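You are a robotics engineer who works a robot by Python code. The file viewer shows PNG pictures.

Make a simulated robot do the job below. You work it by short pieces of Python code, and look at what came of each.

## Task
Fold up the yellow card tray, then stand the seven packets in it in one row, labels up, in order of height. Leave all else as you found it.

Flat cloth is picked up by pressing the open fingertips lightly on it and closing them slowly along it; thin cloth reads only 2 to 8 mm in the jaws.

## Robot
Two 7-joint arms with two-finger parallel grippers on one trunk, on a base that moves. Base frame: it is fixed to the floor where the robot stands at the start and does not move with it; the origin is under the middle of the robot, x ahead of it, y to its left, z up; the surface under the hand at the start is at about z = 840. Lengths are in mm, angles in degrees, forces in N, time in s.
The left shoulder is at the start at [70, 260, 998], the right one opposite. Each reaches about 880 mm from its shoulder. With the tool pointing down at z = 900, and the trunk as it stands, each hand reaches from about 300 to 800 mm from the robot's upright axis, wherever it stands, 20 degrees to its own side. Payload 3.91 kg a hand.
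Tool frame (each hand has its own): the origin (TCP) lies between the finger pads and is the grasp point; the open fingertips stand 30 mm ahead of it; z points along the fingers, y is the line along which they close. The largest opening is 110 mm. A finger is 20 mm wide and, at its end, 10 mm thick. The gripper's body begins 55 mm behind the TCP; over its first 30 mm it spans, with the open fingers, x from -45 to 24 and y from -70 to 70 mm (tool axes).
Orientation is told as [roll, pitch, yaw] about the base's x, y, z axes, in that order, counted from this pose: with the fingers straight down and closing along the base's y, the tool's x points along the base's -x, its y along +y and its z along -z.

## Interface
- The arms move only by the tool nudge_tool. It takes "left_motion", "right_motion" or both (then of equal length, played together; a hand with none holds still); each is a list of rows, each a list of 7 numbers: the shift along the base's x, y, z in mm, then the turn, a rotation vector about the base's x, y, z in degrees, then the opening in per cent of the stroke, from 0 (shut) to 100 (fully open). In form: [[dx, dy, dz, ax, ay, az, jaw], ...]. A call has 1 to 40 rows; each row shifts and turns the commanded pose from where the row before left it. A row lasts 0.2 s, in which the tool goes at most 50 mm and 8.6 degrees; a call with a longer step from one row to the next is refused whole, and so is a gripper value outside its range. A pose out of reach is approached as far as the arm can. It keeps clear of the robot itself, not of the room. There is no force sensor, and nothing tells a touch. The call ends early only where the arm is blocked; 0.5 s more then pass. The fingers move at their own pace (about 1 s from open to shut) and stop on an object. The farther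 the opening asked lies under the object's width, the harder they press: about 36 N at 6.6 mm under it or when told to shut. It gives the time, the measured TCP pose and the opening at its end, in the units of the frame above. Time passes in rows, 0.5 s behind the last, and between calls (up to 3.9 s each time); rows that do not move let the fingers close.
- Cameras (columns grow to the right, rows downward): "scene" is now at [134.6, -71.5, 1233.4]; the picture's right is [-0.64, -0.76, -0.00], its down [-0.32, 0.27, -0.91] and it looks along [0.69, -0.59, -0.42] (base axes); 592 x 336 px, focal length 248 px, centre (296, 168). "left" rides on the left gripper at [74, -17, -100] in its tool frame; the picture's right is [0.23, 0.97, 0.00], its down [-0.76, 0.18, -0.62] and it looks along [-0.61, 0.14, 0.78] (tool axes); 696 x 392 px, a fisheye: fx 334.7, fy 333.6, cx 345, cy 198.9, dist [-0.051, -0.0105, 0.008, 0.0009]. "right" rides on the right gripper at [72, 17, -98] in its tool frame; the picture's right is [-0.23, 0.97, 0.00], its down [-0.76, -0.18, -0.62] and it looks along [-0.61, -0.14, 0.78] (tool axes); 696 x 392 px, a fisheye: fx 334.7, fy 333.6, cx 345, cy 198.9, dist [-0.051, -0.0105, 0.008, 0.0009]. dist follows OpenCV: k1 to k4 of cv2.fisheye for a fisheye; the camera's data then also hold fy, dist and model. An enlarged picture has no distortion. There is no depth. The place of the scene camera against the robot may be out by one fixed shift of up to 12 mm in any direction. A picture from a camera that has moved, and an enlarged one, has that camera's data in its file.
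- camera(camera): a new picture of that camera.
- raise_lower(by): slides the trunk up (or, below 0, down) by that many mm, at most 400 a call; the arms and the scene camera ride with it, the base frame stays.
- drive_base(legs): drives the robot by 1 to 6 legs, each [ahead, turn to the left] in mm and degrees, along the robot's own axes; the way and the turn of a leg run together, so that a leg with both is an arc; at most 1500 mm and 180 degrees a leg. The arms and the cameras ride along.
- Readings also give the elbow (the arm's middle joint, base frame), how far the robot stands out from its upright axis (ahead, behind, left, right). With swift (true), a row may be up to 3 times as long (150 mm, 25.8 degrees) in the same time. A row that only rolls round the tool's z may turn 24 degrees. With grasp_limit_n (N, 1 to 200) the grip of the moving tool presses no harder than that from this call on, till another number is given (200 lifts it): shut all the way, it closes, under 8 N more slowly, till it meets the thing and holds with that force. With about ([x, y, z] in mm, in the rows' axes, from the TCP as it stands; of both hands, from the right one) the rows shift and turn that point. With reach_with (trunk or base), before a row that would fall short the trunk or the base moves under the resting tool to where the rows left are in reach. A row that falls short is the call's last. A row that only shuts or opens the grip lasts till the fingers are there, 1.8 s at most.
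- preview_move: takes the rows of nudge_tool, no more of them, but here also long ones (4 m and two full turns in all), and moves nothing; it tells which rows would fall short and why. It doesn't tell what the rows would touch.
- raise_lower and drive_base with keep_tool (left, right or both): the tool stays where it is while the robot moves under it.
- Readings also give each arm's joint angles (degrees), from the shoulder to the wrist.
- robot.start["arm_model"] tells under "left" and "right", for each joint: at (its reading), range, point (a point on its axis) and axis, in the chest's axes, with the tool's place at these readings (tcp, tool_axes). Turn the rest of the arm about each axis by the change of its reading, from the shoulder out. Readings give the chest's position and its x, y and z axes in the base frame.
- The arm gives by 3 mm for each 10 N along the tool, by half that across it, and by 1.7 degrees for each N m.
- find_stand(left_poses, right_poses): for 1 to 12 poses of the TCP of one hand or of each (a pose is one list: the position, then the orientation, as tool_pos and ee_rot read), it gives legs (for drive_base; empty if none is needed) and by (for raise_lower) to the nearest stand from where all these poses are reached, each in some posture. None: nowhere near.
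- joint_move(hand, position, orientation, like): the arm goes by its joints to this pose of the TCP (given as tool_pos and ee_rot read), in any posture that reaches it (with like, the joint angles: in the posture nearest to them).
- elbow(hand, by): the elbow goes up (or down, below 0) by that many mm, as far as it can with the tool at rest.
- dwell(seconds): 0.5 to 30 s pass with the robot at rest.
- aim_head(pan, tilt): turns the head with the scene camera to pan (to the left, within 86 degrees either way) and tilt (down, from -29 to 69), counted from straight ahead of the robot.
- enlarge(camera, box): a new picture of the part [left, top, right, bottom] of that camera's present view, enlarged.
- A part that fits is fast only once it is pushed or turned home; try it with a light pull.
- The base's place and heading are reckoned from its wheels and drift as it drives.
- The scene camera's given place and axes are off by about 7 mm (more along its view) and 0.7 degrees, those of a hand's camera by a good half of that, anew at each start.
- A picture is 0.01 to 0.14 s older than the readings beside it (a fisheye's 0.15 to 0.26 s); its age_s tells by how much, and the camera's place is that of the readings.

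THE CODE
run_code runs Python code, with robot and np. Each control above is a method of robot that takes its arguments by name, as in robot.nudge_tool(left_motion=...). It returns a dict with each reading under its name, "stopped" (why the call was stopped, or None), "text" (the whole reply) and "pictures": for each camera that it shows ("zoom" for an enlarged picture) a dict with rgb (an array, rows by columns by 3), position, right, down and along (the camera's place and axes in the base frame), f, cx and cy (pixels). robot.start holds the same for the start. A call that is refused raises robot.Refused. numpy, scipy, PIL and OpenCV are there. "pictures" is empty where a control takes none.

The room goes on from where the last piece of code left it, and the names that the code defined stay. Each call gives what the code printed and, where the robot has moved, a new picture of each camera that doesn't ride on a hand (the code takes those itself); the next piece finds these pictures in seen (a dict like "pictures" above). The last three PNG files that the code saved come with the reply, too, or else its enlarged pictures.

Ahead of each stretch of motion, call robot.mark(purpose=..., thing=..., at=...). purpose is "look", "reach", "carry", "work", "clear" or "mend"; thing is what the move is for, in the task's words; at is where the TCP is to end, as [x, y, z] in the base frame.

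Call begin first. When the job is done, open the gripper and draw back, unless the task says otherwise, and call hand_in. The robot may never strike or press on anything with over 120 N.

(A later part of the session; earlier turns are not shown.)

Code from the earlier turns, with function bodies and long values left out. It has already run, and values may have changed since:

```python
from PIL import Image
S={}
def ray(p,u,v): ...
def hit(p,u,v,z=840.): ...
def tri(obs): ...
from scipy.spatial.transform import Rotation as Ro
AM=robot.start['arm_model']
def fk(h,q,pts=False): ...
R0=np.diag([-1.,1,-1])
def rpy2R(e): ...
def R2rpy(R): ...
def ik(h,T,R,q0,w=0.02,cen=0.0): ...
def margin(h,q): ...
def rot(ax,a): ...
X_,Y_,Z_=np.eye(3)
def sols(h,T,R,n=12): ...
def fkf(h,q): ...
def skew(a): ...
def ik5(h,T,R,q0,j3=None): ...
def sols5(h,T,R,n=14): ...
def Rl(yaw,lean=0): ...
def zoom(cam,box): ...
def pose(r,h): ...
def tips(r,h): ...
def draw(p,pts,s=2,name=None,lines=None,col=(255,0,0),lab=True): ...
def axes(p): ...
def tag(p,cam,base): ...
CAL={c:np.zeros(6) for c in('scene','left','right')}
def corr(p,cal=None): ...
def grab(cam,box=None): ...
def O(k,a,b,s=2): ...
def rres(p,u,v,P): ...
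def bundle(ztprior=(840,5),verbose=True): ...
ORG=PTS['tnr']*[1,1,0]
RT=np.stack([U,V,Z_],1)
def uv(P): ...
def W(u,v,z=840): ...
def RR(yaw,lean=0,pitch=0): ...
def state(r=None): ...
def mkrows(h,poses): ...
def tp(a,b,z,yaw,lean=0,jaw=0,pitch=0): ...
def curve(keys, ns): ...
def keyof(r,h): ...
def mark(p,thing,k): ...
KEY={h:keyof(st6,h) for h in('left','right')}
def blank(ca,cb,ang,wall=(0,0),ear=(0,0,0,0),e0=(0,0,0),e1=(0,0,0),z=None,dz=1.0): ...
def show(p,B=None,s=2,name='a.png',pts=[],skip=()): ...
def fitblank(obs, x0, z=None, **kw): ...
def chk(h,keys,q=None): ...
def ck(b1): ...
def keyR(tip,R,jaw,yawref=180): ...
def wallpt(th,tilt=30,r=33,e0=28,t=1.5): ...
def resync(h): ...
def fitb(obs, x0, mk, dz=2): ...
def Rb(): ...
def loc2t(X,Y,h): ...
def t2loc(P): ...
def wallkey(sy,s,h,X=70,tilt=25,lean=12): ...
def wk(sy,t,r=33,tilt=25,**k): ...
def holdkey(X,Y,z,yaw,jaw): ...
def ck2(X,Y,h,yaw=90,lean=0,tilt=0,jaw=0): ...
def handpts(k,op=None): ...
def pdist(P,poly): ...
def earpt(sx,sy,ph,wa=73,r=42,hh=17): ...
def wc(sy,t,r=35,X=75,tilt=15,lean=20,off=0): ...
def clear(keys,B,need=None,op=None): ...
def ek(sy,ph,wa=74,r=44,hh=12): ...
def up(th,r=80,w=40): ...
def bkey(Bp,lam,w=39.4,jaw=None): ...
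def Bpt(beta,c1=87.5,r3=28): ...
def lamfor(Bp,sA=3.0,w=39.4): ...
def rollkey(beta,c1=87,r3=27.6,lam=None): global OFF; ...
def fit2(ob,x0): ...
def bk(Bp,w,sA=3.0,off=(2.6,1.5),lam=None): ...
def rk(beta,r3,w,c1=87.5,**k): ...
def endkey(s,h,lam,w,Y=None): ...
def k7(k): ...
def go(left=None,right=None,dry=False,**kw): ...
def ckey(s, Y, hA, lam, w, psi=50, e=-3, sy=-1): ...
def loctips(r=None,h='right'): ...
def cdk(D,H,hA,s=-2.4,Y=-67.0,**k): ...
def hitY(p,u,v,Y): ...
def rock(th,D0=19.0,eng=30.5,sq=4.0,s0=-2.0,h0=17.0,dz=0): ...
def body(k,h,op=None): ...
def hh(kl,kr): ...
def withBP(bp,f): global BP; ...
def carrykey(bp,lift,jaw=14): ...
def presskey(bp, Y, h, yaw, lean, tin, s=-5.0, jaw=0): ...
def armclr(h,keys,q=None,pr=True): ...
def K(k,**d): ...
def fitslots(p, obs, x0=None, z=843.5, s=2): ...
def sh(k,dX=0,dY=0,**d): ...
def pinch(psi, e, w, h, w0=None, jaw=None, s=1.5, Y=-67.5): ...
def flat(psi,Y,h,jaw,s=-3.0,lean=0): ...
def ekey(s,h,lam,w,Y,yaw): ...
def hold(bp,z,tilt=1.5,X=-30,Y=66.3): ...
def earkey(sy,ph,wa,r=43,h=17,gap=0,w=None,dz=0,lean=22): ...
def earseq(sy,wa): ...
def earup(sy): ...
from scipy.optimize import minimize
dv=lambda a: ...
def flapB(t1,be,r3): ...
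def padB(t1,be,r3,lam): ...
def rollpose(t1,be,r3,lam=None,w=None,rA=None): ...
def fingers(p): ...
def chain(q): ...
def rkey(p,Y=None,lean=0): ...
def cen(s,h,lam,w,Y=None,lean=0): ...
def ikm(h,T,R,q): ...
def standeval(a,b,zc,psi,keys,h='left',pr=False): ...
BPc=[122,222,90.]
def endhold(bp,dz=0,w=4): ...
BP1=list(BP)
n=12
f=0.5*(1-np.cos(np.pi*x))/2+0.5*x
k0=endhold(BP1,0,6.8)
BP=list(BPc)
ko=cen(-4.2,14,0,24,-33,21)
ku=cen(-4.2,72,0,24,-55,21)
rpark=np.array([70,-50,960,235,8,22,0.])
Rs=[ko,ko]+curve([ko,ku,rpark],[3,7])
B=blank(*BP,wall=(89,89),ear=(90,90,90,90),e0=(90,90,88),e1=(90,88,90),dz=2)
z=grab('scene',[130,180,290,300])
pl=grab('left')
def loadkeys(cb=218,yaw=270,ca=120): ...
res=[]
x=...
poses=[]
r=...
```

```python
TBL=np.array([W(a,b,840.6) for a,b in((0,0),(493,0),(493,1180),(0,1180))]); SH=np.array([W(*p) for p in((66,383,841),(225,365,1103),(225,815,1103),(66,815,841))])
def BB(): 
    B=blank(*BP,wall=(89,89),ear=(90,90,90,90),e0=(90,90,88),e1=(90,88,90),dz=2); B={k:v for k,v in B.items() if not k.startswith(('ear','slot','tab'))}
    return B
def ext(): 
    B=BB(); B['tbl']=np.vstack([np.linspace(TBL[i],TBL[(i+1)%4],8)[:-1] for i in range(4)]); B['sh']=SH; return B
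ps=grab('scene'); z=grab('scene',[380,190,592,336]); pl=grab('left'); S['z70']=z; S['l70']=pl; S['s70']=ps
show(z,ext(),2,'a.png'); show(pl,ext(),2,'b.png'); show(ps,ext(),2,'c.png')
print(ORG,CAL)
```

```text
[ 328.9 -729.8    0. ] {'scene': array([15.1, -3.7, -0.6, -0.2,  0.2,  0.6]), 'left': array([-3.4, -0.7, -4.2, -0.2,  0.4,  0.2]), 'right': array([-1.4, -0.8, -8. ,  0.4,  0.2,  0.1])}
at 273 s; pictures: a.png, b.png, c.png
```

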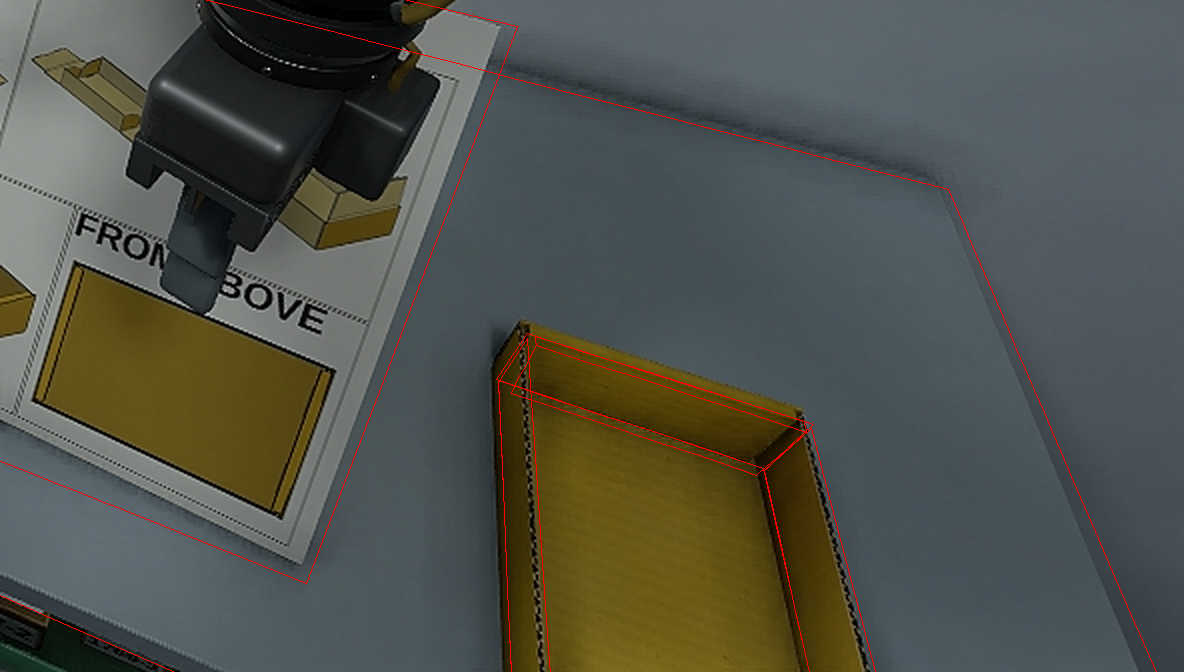

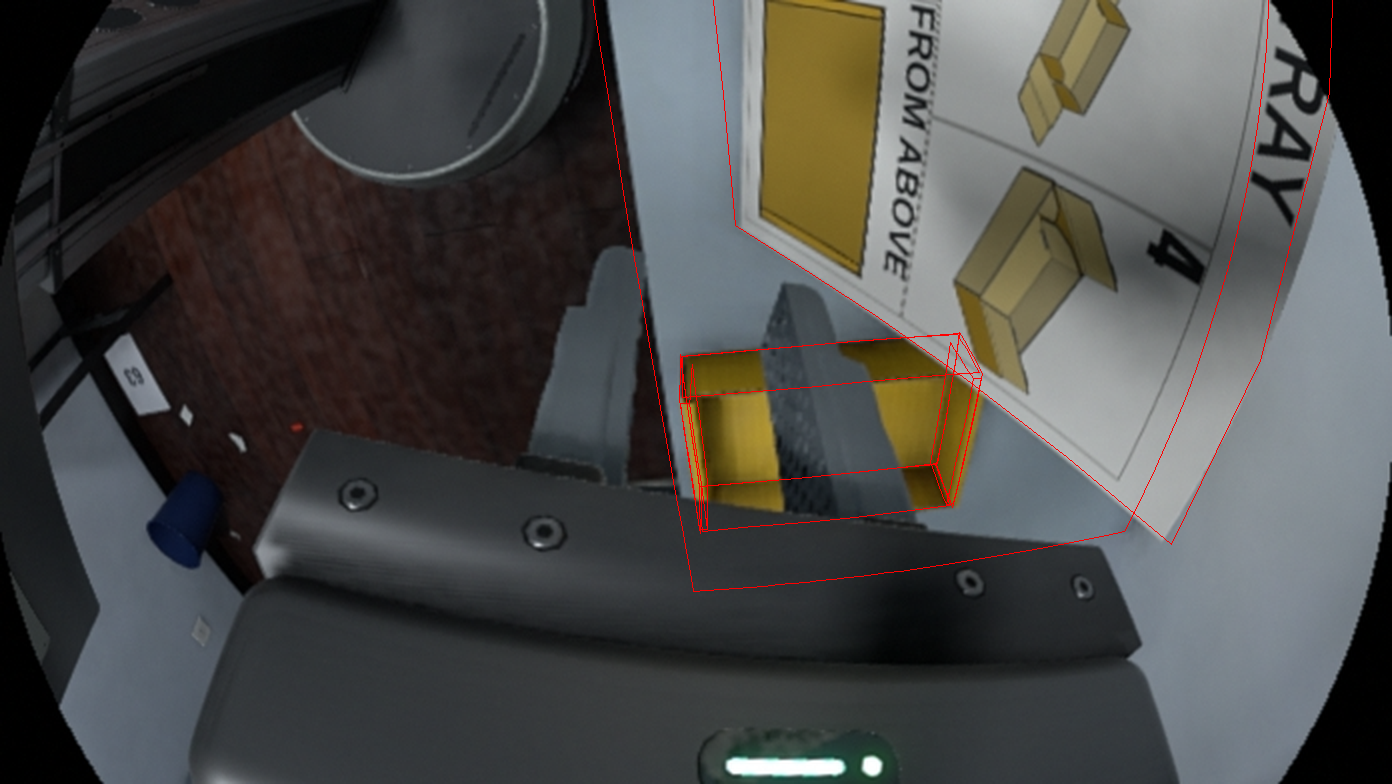

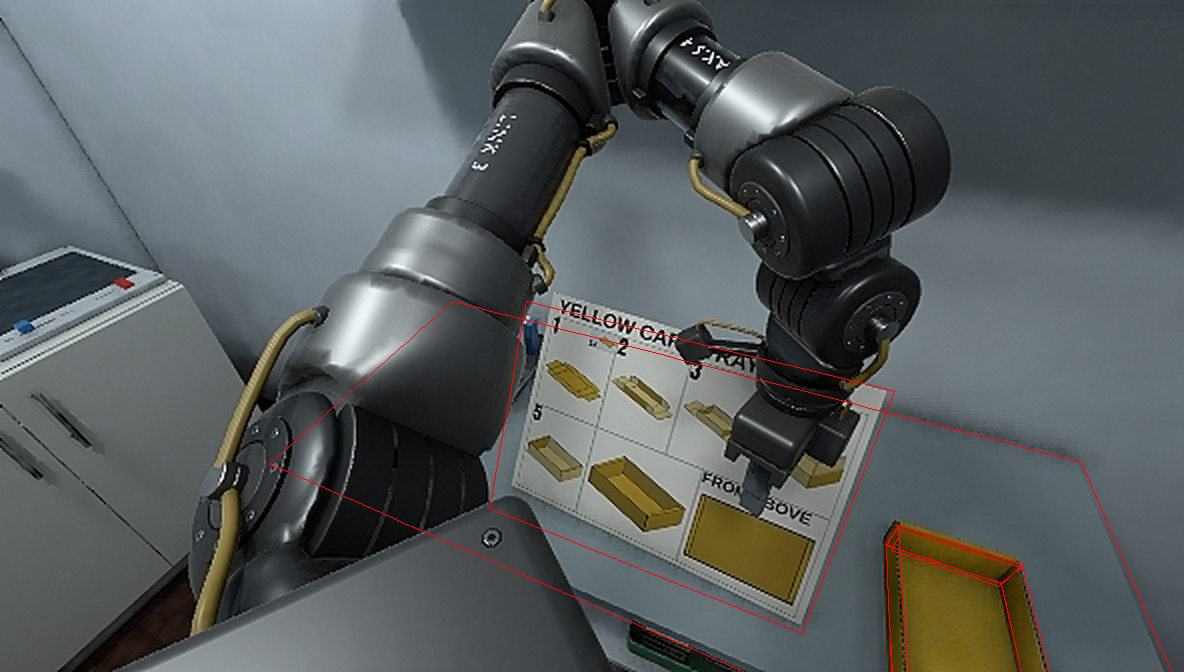

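```python
SHEET=np.vstack([np.linspace([72,385,841],[230,370,1103],30),np.linspace([230,370,1103],[230,795,1103],45),np.linspace([72,795,841],[230,795,1103],30),np.linspace([260,368,841],[230,370,1103],20)])
FACE=np.array([[72+158*u,b,841+262*u] for u in np.linspace(0,1,28) for b in np.linspace(370,795,40)])
def sheetclr(k,pk=0):
    Q=(body(k,'left')-ORG)@RT
    if pk:
        T,R,_=tp(*k); Q=np.vstack([Q,(T+np.array([(x,y,30+z) for x in np.linspace(-58,58,7) for y in(-12,12) for z in(0,pk/2,pk)])@R.T-ORG)@RT])
    from scipy.spatial import cKDTree
    return round(float(cKDTree(FACE).query(Q)[0].min()))
print(KEY['left'])
way=[KEY['left'],[95,680,1080,262,0,32,13],[112,880,1080,268,0,32,8],[140,1000,1075,270,0,32,0]]
Ls=curve(way,[6,6,5]); print([sheetclr(k) for k in Ls]); go(left=Ls,dry=True)
go(left=Ls+curve([Ls[-1],[251,975,985,270,0,32,0],[251,975,880,270,0,32,0]],[5,4]),dry=True)
```

```text
[  49.1  478.3 1087.4  250.7    0.    28.     0.3]
[111, 97, 84, 74, 67, 63, 61, 60, 61, 64, 70, 87, 107, 129, 150, 170, 185]
left rows 17 max step 35.7 max turn 4.1
left hand would fall short: row 6, 7, 8, 9, 10, 11, 12, 13, 14, 15, 16, 17 (row 6: joint 3, 5 at its end (1 is at the shoulder); short by 5.0 mm and 0.0 degrees; another posture of the arm reaches the last pose; with reach_with the robot looks for a place from which the rows are in reach)
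left rows 26 max step 37.4 max turn 4.1
left hand would fall short: row 6, 7, 8, 9, 10, 11, 12, 13, 14, 15, 16, 17 (row 6: joint 3, 5 at its end (1 is at the shoulder); short by 5.0 mm and 0.0 degrees; another posture of the arm reaches the last pose; with reach_with the robot looks for a place from which the rows are in reach)
at 273 s; pictures: scene
```

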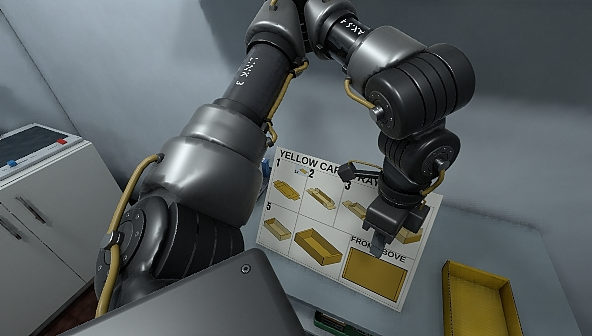

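```python
CH=[-393.5,519.1,1267.5]; PSI=-57.3+18.42
RG=np.array(AM['left']['range'])[:6]
def famA(k,zc=None,q0=None,psi=None,ch=None):
    # best joint margin in the posture family with J3 < -60
    ch=CH if ch is None else ch; C=W(ch[0],ch[1],ch[2] if zc is None else zc); A=RT@rot(Z_,PSI if psi is None else psi); T,R,_=tp(*k); T=A.T@(T-C); R=A.T@R
    q0=np.array([105,60,-125,125,-70,0.]) if q0 is None else q0[:6]
    def con(x):
        t,r,_=fkf('left',np.append(x[:6],0)); return np.concatenate([t-T,170*(r[:,2]@R[:,:2])])
    lo=RG[:,0].copy(); hi=RG[:,1].copy()
    s=minimize(lambda x:-x[6],np.append(q0,0),method='SLSQP',constraints=[{'type':'eq','fun':con},{'type':'ineq','fun':lambda x:np.concatenate([x[:6]-lo-x[6],hi-x[:6]-x[6],[-50-x[2]]])}],options={'maxiter':60})
    return s.x[:6],s.x[6],np.abs(con(s.x)).max()
for zc in(1267,1340,1410):
  for z in(1040,1080):
    for pitch,lean in((0,0),(13,0),(25,0),(13,12),(13,-12)):
        out=[]
        for b in(550,680,800,900):
            q,m,e=famA([95,b,z,270,lean,0,pitch],zc); out.append(round(m) if e<0.5 else None)
        print(zc,z,pitch,lean,out)
```

```text
1267 1040 0 0 [3, -5, -2, -112]
1267 1040 13 0 [13, 1, -13, 21]
1267 1040 25 0 [17, 1, -23, -3]
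1267 1040 13 12 [15, 3, -30, -9]
1267 1040 13 -12 [10, -5, 16, 21]
1267 1080 0 0 [3, -5, -22, 14]
1267 1080 13 0 [13, -1, -27, 17]
1267 1080 25 0 [16, -2, -35, -28]
1267 1080 13 12 [14, 2, -28, -31]
1267 1080 13 -12 [10, -12, -6, 18]
1340 1040 0 0 [5, -2, 5, 16]
1340 1040 13 0 [15, 7, 11, 25]
1340 1040 25 0 [20, 8, -5, 30]
1340 1040 13 12 [17, 7, -15, 20]
1340 1040 13 -12 [12, 9, 19, 28]
1340 1080 0 0 [3, -4, 2, 14]
1340 1080 13 0 [13, 3, -1, 23]
1340 1080 25 0 [19, 4, -14, 26]
1340 1080 13 12 [16, 5, -23, 11]
1340 1080 13 -12 [10, 2, 17, 24]
1410 1040 0 0 [10, 5, 10, 21]
1410 1040 13 0 [20, 15, 20, 29]
1410 1040 25 0 [23, 15, 5, 30]
1410 1040 13 12 [18, 12, -1, 25]
1410 1040 13 -12 [18, 16, 24, 35]
1410 1080 0 0 [7, 1, 7, 18]
1410 1080 13 0 [17, 10, 16, 26]
1410 1080 25 0 [21, 11, 0, 33]
1410 1080 13 12 [17, 9, -10, 22]
1410 1080 13 -12 [14, 13, 21, 31]
at 273 s; pictures: none, as the robot has not moved
```

```python
for zc in(1340,1370,1400):
    out=[]
    for k in([350,972,900,270,0,0,0],[350,972,1036,270,0,0,0],[251,972,875,270,0,0,0],[45,972,935,270,0,0,0],[45,972,1000,270,0,0,0],[200,218,935,270,0,0,0],[200,218,1060,270,0,0,0],[45,218,875,270,0,0,0]):
        q,m,e=famA(k,zc,np.array([90,70,-120,60,-60,20.]) if k[1]>500 else np.array([95,3,-120,60,-65,20.])); out.append((round(m) if e<0.5 else None,round(q[3])))
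    print(zc,out)
    for a,z,pitch,lean in((65,1000,13,-8),(65,1000,20,-8),(85,1030,13,-8),(85,1030,18,-10),(105,1060,15,-10)):
        out=[]
        for b in(450,560,680,780,880):
            q,m,e=famA([a,b,z,270,lean,0,pitch],zc); out.append(round(m) if e<0.5 else None)
        print('   ',a,z,pitch,lean,out,sheetclr([a,600,z,270,lean,22,pitch],95))
```

```text
1340 [(30, 40), (5, 45), (46, 76), (27, 117), (21, 123), (22, 48), (20, 59), (22, 73)]
    65 1000 13 -8 [19, 9, 7, 12, 23] 44
    65 1000 20 -8 [24, 15, 13, 18, 28] 34
    85 1030 13 -8 [21, 11, 6, 14, 25] 42
    85 1030 18 -10 [24, 15, 7, 19, 29] 35
    105 1060 15 -10 [24, 15, 2, 19, 28] 39
1370 [(33, 35), (10, 46), (46, 71), (29, 115), (23, 121), (22, 42), (20, 58), (22, 68)]
    65 1000 13 -8 [22, 12, 10, 15, 26] 44
    65 1000 20 -8 [27, 18, 16, 21, 30] 34
    85 1030 13 -8 [23, 13, 11, 16, 27] 42
    85 1030 18 -10 [26, 17, 13, 21, 31] 35
    105 1060 15 -10 [25, 16, 7, 20, 31] 39
1400 [(29, 31), (16, 46), (50, 67), (18, 109), (26, 118), (20, 35), (21, 56), (21, 61)]
    65 1000 13 -8 [25, 15, 13, 18, 29] 44
    65 1000 20 -8 [30, 21, 19, 24, 33] 34
    85 1030 13 -8 [25, 16, 14, 19, 29] 42
    85 1030 18 -10 [28, 20, 18, 23, 33] 35
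    105 1060 15 -10 [27, 19, 13, 22, 32] 39
at 273 s; pictures: none, as the robot has not moved
```

```python
robot.mark(purpose='reach',thing='packets',at=[float(x) for x in tp(*KEY['left'])[0]])
r=robot.raise_lower(by=117,keep_tool='left'); LAST=r
for h in('left','right'): j=KEY[h][5]; resync(h); KEY[h][5]=j
state(); CH=list(uv(r['chest position']))
way=[KEY['left'],[58,660,1015,264,-8,32,14],[70,850,1030,270,-8,32,12],[130,1000,1060,270,0,32,0]]
Ls=curve(way,[6,6,5]); print([sheetclr(k) for k in Ls]); go(left=Ls,dry=True)
go(left=Ls+curve([Ls[-1],[251,975,985,270,0,32,0],[251,975,880,270,0,32,0]],[5,4]),dry=True)
```

```text
left: tip [  48.9  478.  1088.6] yaw/pitch/lean [-109.3    0.3    0. ] err [0. 0. 0.] rerr [0. 0. 0.] open 31.2 q [108, 36, -117, 139, -69, -2, 118] elbow [ 193.  645. 1473.]
right: tip [-162.8  196.7 1166.9] yaw/pitch/lean [-164.    -4.6    6.3] err [0. 0. 0.] rerr [0. 0. 0.] open 24.1 q [124, 19, -118, 133, -49, 10, -33] elbow [-317.    2. 1576.]
t 275.2 chest [-392.3  519.  1385.2] stopped None
[110, 94, 79, 68, 60, 56, 56, 56, 57, 60, 63, 75, 94, 116, 140, 163, 185]
left rows 17 max step 36.4 max turn 4.8
every row is in reach
left rows 26 max step 38.8 max turn 4.8
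every row is in reach
at 275 s; pictures: scene
```

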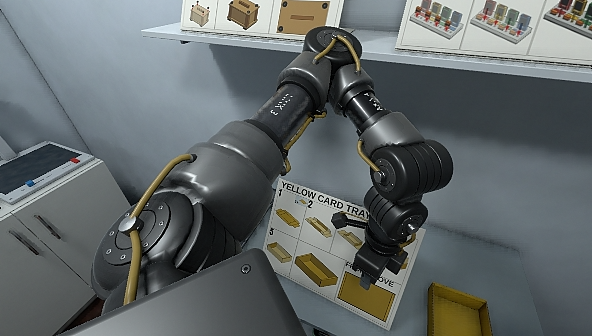

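```python
ps=grab('scene'); S['s71']=ps
z=grab('scene',[130,10,210,55]); S['z71']=z; show(z,None,2,'a.png')
Image.fromarray(S['s3']['rgb']).resize((1184,672),Image.LANCZOS).save('b.png')
Image.fromarray(S['s2']['rgb']).resize((1184,672),Image.LANCZOS).save('c.png')
C=W(*CH); A=RT@rot(Z_,PSI); q=np.array(LAST['left_joint angles'])
for k in Ls[::2]+[[200,218,1060,270,0,0,0],[120,330,1040,270,0,0,5],[60,450,1015,270,-4,0,10]]:
    qa,m,e=famA(k,q0=q); P=fkf('left',np.append(qa,0))[2]; q=qa; print(np.round(k[:3]),round(m),uv(A@P[3]+C).round(),uv(A@P[5]+C).round())
```

```text
[  50.  508. 1070.] 4 [ 181.  657. 1518.] [  65.  515. 1289.]
[  53.  568. 1037.] 5 [ 186.  776. 1453.] [  91.  589. 1253.]
[  56.  629. 1018.] 8 [ 148.  876. 1407.] [ 108.  658. 1230.]
[  60.  691. 1016.] 9 [  91.  950. 1376.] [ 113.  721. 1227.]
[  63.  755. 1020.] 12 [  33.  996. 1377.] [ 114.  785. 1232.]
[  67.  819. 1026.] 18 [  -9. 1018. 1415.] [ 115.  849. 1239.]
[  76.  881. 1034.] 24 [ -35. 1024. 1454.] [ 117.  909. 1248.]
[  99.  941. 1046.] 28 [ -51. 1025. 1479.] [ 123.  958. 1264.]
[ 130. 1000. 1060.] 26 [ -73. 1033. 1474.] [ 130. 1000. 1280.]
[ 200  218 1060] 21 [ 116.  437. 1428.] [ 200.  218. 1280.]
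[ 120  330 1040] 25 [ 175.  540. 1443.] [ 139.  330. 1259.]
[  60  450 1015] 20 [ 205.  671. 1383.] [  98.  465. 1231.]
at 275 s; pictures: a.png, b.png, c.png
```

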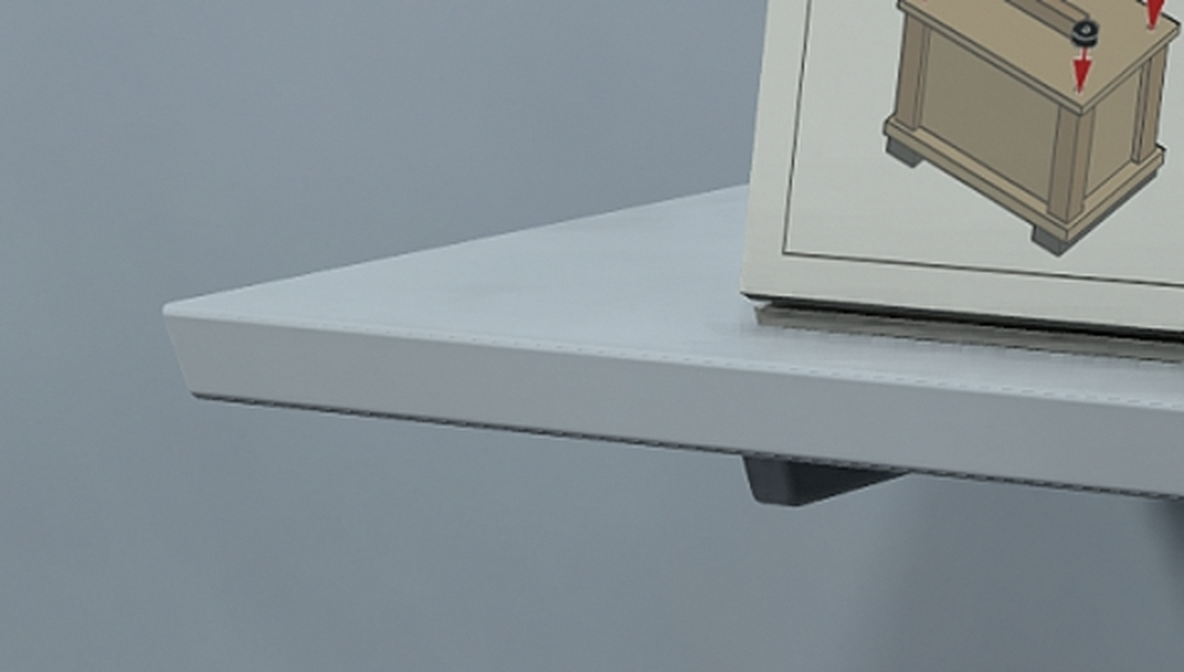

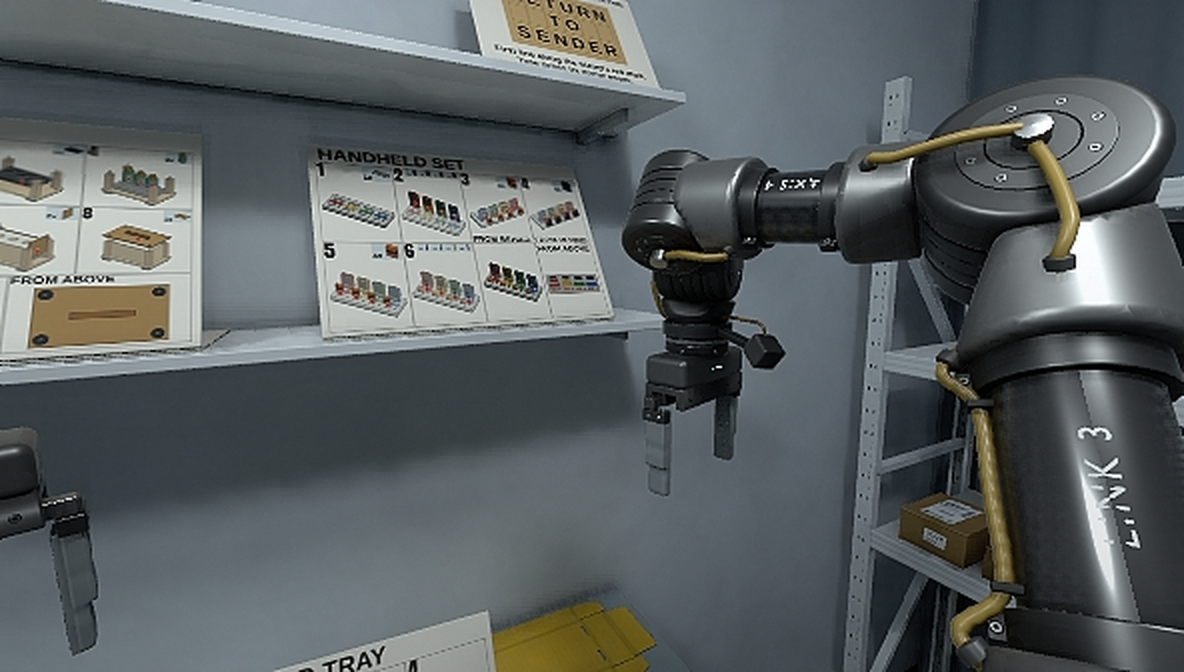

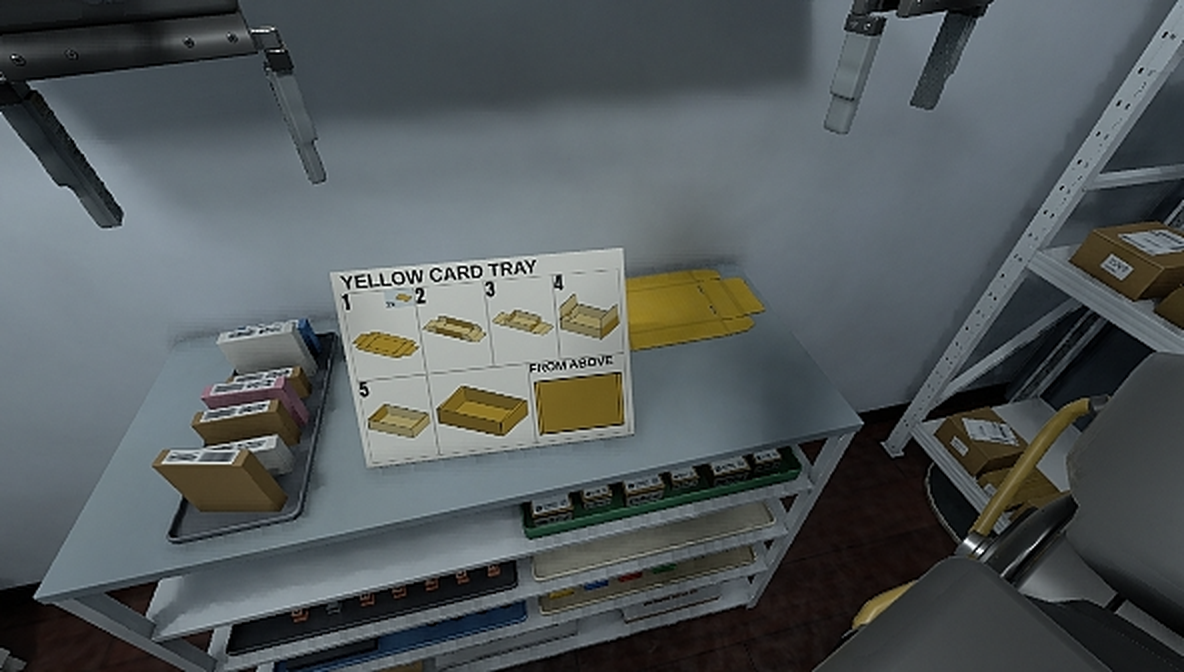

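```python
def hita(p,u,v,a):
    o,d=ray(p,u,v); o=uv(o); d=d@RT; return o+d*(a-o[0])/d[0]
p=S['s3']; bk0=hita(p,270/2,326/2,505); print(bk0,[uv(hit(p,u/2,v/2,bk0[2])) for u,v in((270,354),(600,324))],uv(hit(corr(S['z71']),163/2,310/2,bk0[2])))
print(tri([(corr(S['s71']),398,49),(p,322/2,339/2)])[1],uv(tri([(corr(S['s71']),398,49),(p,322/2,339/2)])[0]))
```

```text
[ 505.   658.9 1473.5] [array([ 217.4,  627.6, 1473.5]), array([ 301.2,  192.5, 1473.5])] [ 303.8 1224.3 1473.5]
[23.4, 23.4] [ 353.8  560.6 1469.8]
at 275 s; pictures: none, as the robot has not moved
```

```python
way=[KEY['left'],[56,660,1010,264,-8,32,14],[70,850,1030,270,-8,32,12],[120,1005,1060,270,0,32,0]]
Ls=curve(way,[6,6,5])
mark('reach','packets',Ls[-1])
r=go(left=Ls); state()
pl=grab('left'); S['l72']=pl; show(pl,None,2,'a.png')
```

```text
left: tip [ 118.8 1003.8 1060.1] yaw/pitch/lean [-90.2   0.1  -0.1] err [-1.1 -1.1  0.1] rerr [-0.1  0.1 -0.2] open 35.0 q [68, 122, -93, 106, -66, 5, 23] elbow [ -91. 1042. 1452.]
right: tip [-161.   194.8 1167.8] yaw/pitch/lean [-164.    -4.6    6.2] err [ 1.8 -1.8  0.9] rerr [-0.1 -0.  -0. ] open 24.1 q [124, 19, -118, 133, -49, 10, -33] elbow [-316.   -1. 1579.]
t 279.8 chest [-392.   519.1 1385.6] stopped None
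at 280 s; pictures: scene, a.png
```

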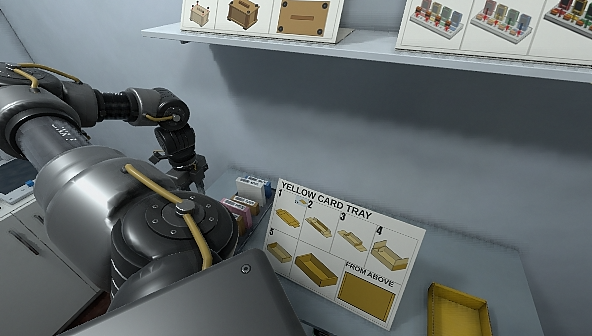

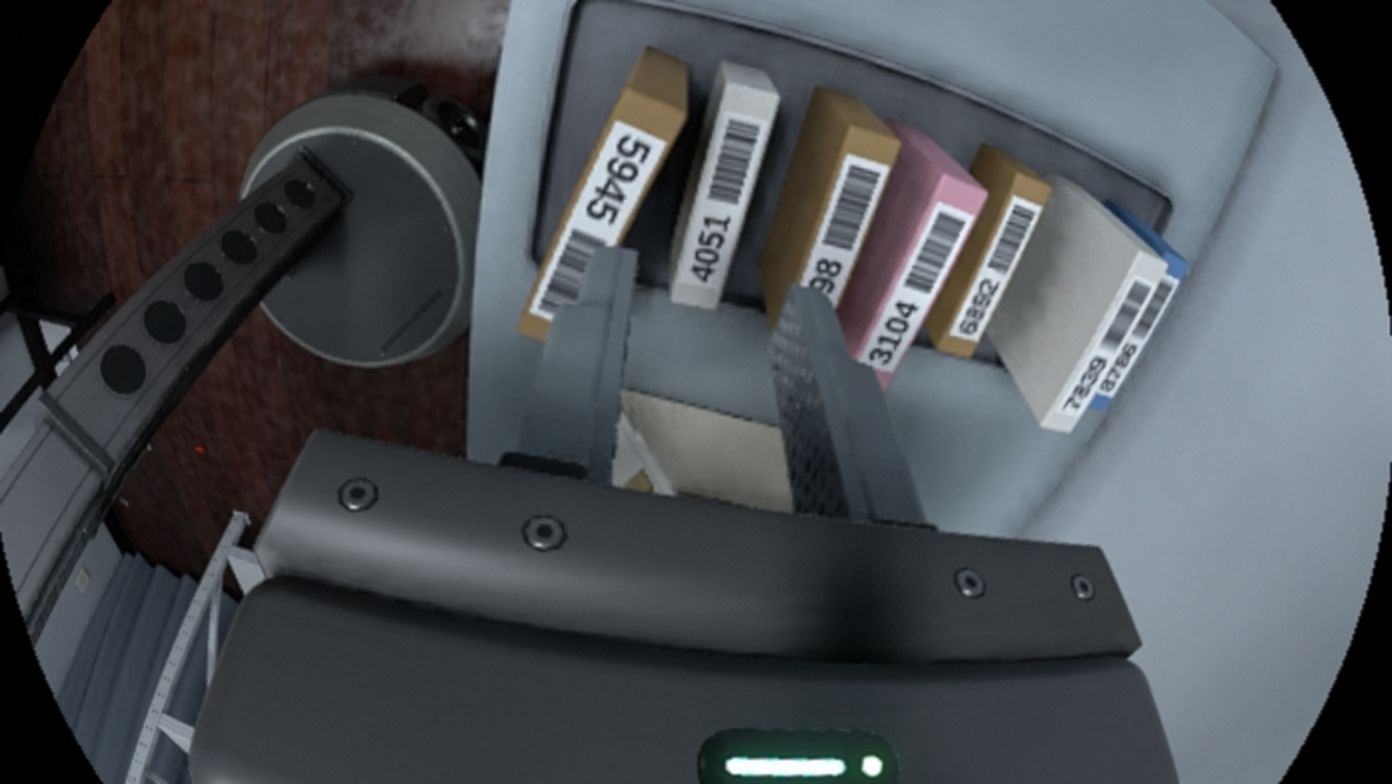

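```python
Z={}
Z['A1']=grab('left',[255,15,420,180]); Z['A2']=grab('left',[375,35,540,200]); Z['A3']=grab('left',[455,65,610,220])
Z['AS']=grab('scene',[205,170,290,250])
for n,f in(('A1','a.png'),('A2','b.png'),('A3','c.png')): Image.fromarray(Z[n]['rgb']).resize((1392,1392),Image.LANCZOS).save(f)
```

```text
at 280 s; pictures: a.png, b.png, c.png
```

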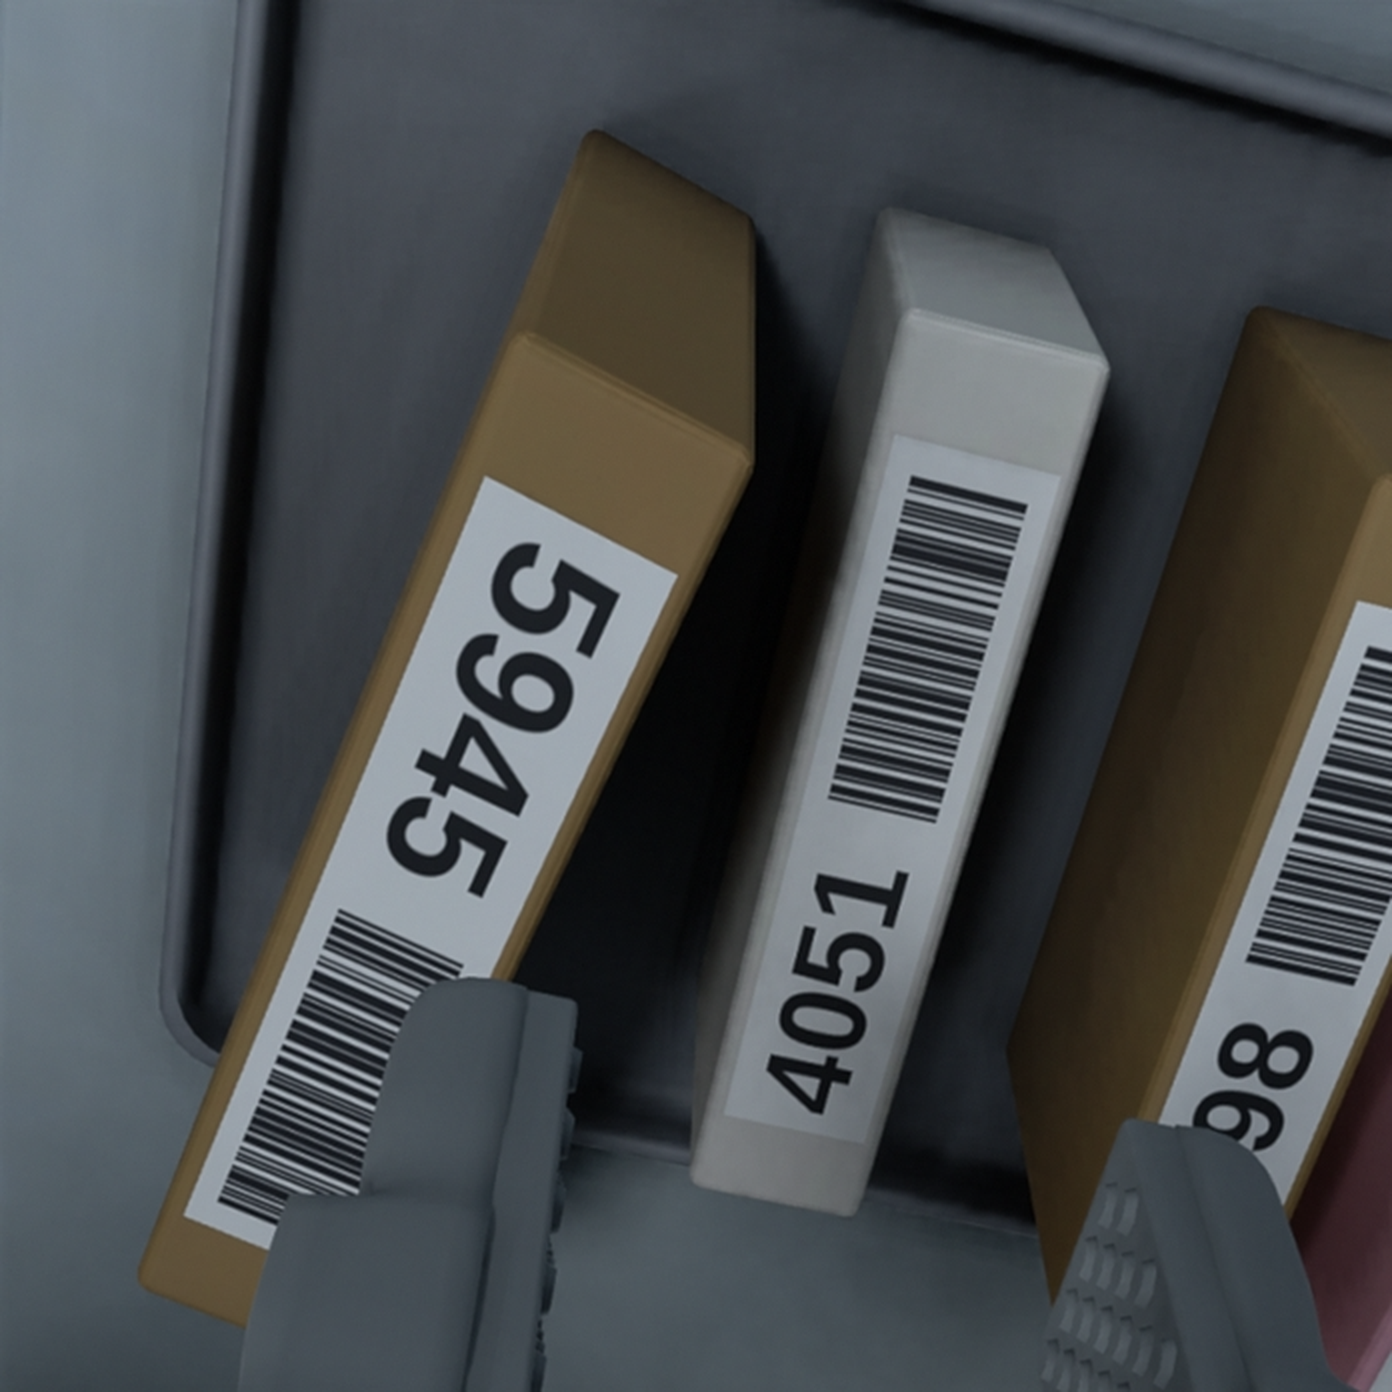

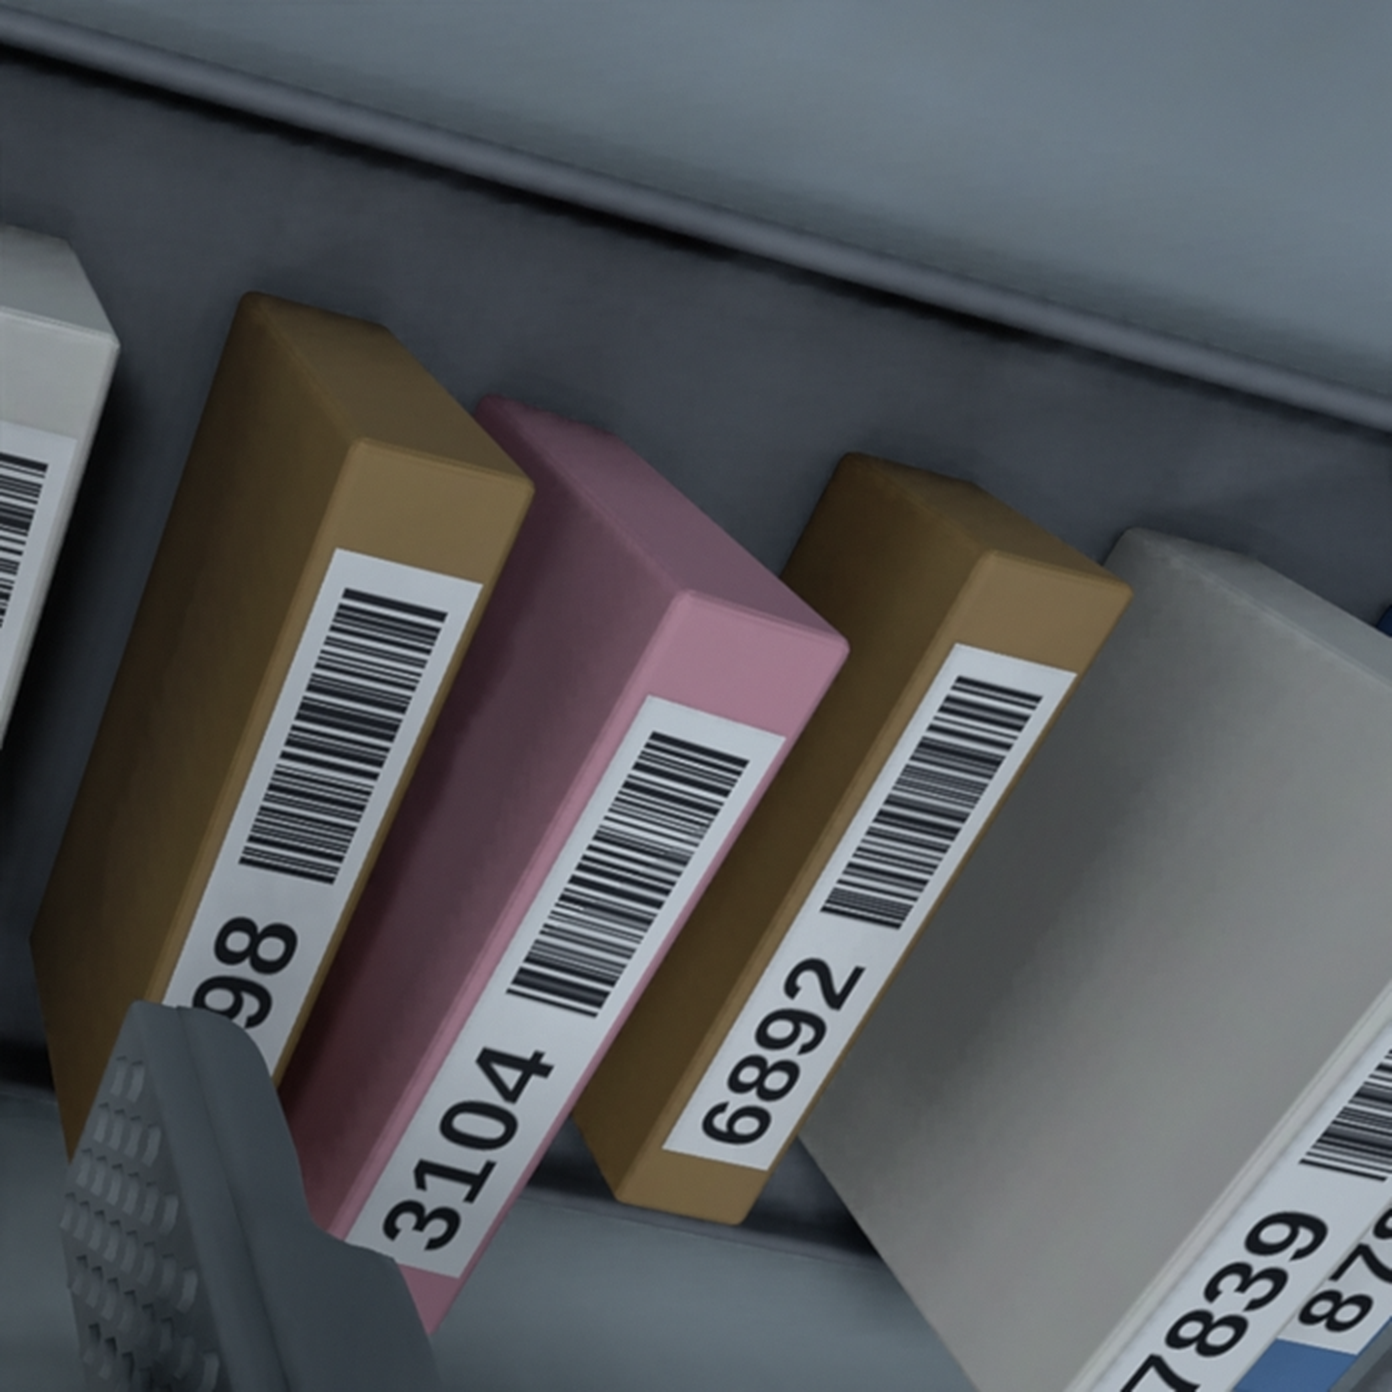

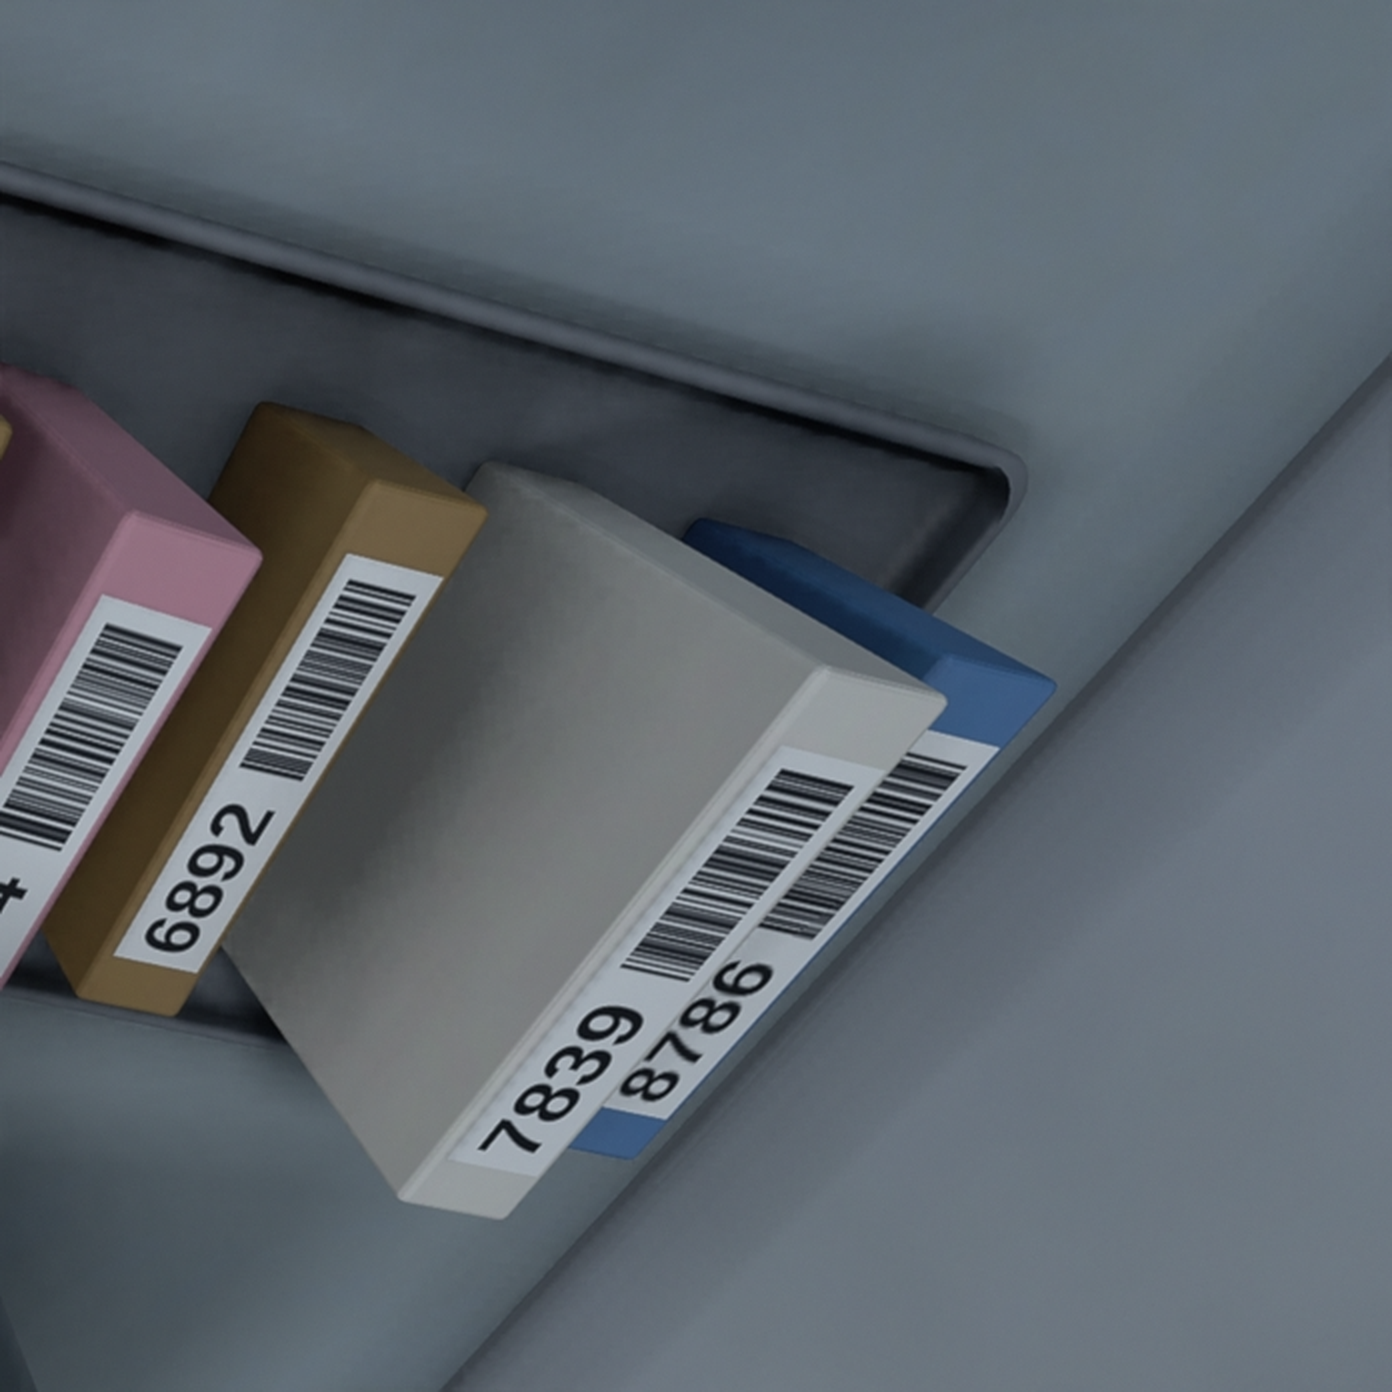

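```python
N=['5945','4051','4998','3104','6892','7839','8786']
LAB=[('A1','5945',[(485,476),(678,575),(184,1215),None]),('A1','4051',[(893,434),(1061,475),(724,1115),(865,1145)]),
('A2','4998',[(337,548),(483,584),None,None]),('A2','3104',[(649,695),(785,738),None,(459,1278)]),('A2','6892',[(956,644),(1077,673),(663,1150),(767,1170)]),
('A3','6892',[(347,554),(443,577),(114,955),(196,972)]),('A3','7839',[(782,745),(883,772),(447,1158),(530,1176)]),('A3','8786',[None,(1000,746),None,(667,1120)])]
H0=dict(zip(N,(957,905,928,938,898,952,923)))
for zn,n,pts in LAB: print(n,[uv(hit(corr(Z[zn]),u/2,v/2,H0[n]))[:2].round(1).tolist() for u,v in[p for p in pts if p]])
```

```text
5945 [[87.2, 1013.3], [107.0, 1008.5], [65.3, 924.4]]
4051 [[129.9, 1013.8], [150.1, 1013.9], [129.8, 923.3], [150.1, 923.1]]
4998 [[181.9, 1014.0], [201.8, 1014.0]]
3104 [[224.5, 1008.2], [244.3, 1007.0], [239.4, 916.8]]
6892 [[284.0, 1014.0], [303.7, 1014.1], [284.1, 924.6], [303.6, 924.8]]
6892 [[284.1, 1013.9], [303.7, 1014.1], [284.0, 924.9], [303.5, 924.9]]
7839 [[336.1, 1013.9], [355.6, 1013.5], [335.8, 924.6], [354.5, 924.2]]
8786 [[403.1, 1014.7], [403.7, 926.0]]
at 280 s; pictures: none, as the robot has not moved
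```

```python
Ls=curve([KEY['left'],[215,1000,1045,270,0,32,0],[294,988,1005,270,0,32,0]],[3,4])
mark('reach','packet 6892',Ls[-1])
r=go(left=Ls); state()
pl=grab('left'); S['l73']=pl; show(pl,None,2,'a.png')
```

```text
left: tip [ 291.5  988.8 1005.7] yaw/pitch/lean [-90.2   0.   -0.1] err [-2.5  0.9  0.7] rerr [-0.1  0.  -0.2] open 35.0 q [60, 93, -86, 63, -67, 12, 12] elbow [  72.  967. 1382.]
right: tip [-161.5  195.  1168. ] yaw/pitch/lean [-164.1   -4.7    6.3] err [ 1.2 -1.7  1.1] rerr [ 0.  -0.1 -0.1] open 24.1 q [124, 19, -118, 133, -49, 10, -33] elbow [-316.   -1. 1579.]
t 281.9 chest [-392.7  519.4 1385.6] stopped None
at 282 s; pictures: scene, a.png
```

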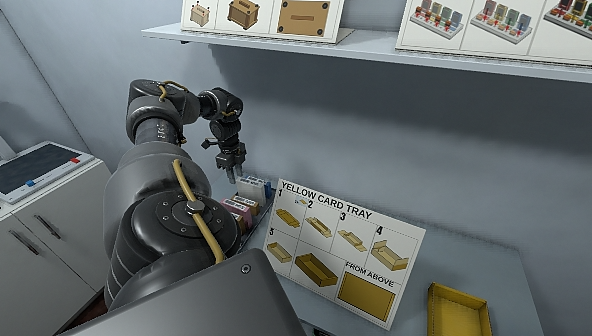

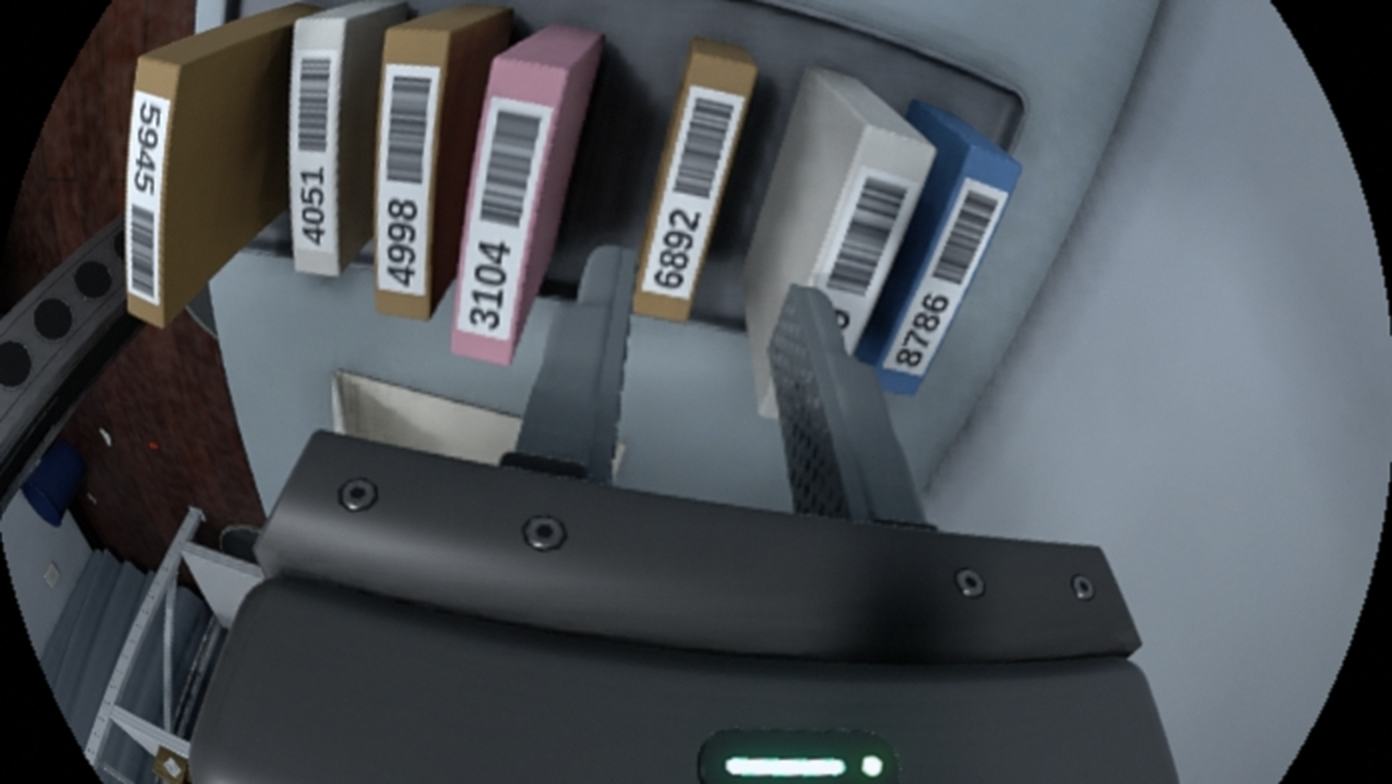

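```python
Z['B1']=grab('left',[50,0,220,170]); Z['B2']=grab('left',[200,5,385,190]); Z['B3']=grab('left',[345,25,525,205])
for n,f in(('B1','a.png'),('B2','b.png'),('B3','c.png')): Image.fromarray(Z[n]['rgb']).resize((1392,1392),Image.LANCZOS).save(f)
```

```text
at 282 s; pictures: a.png, b.png, c.png
```

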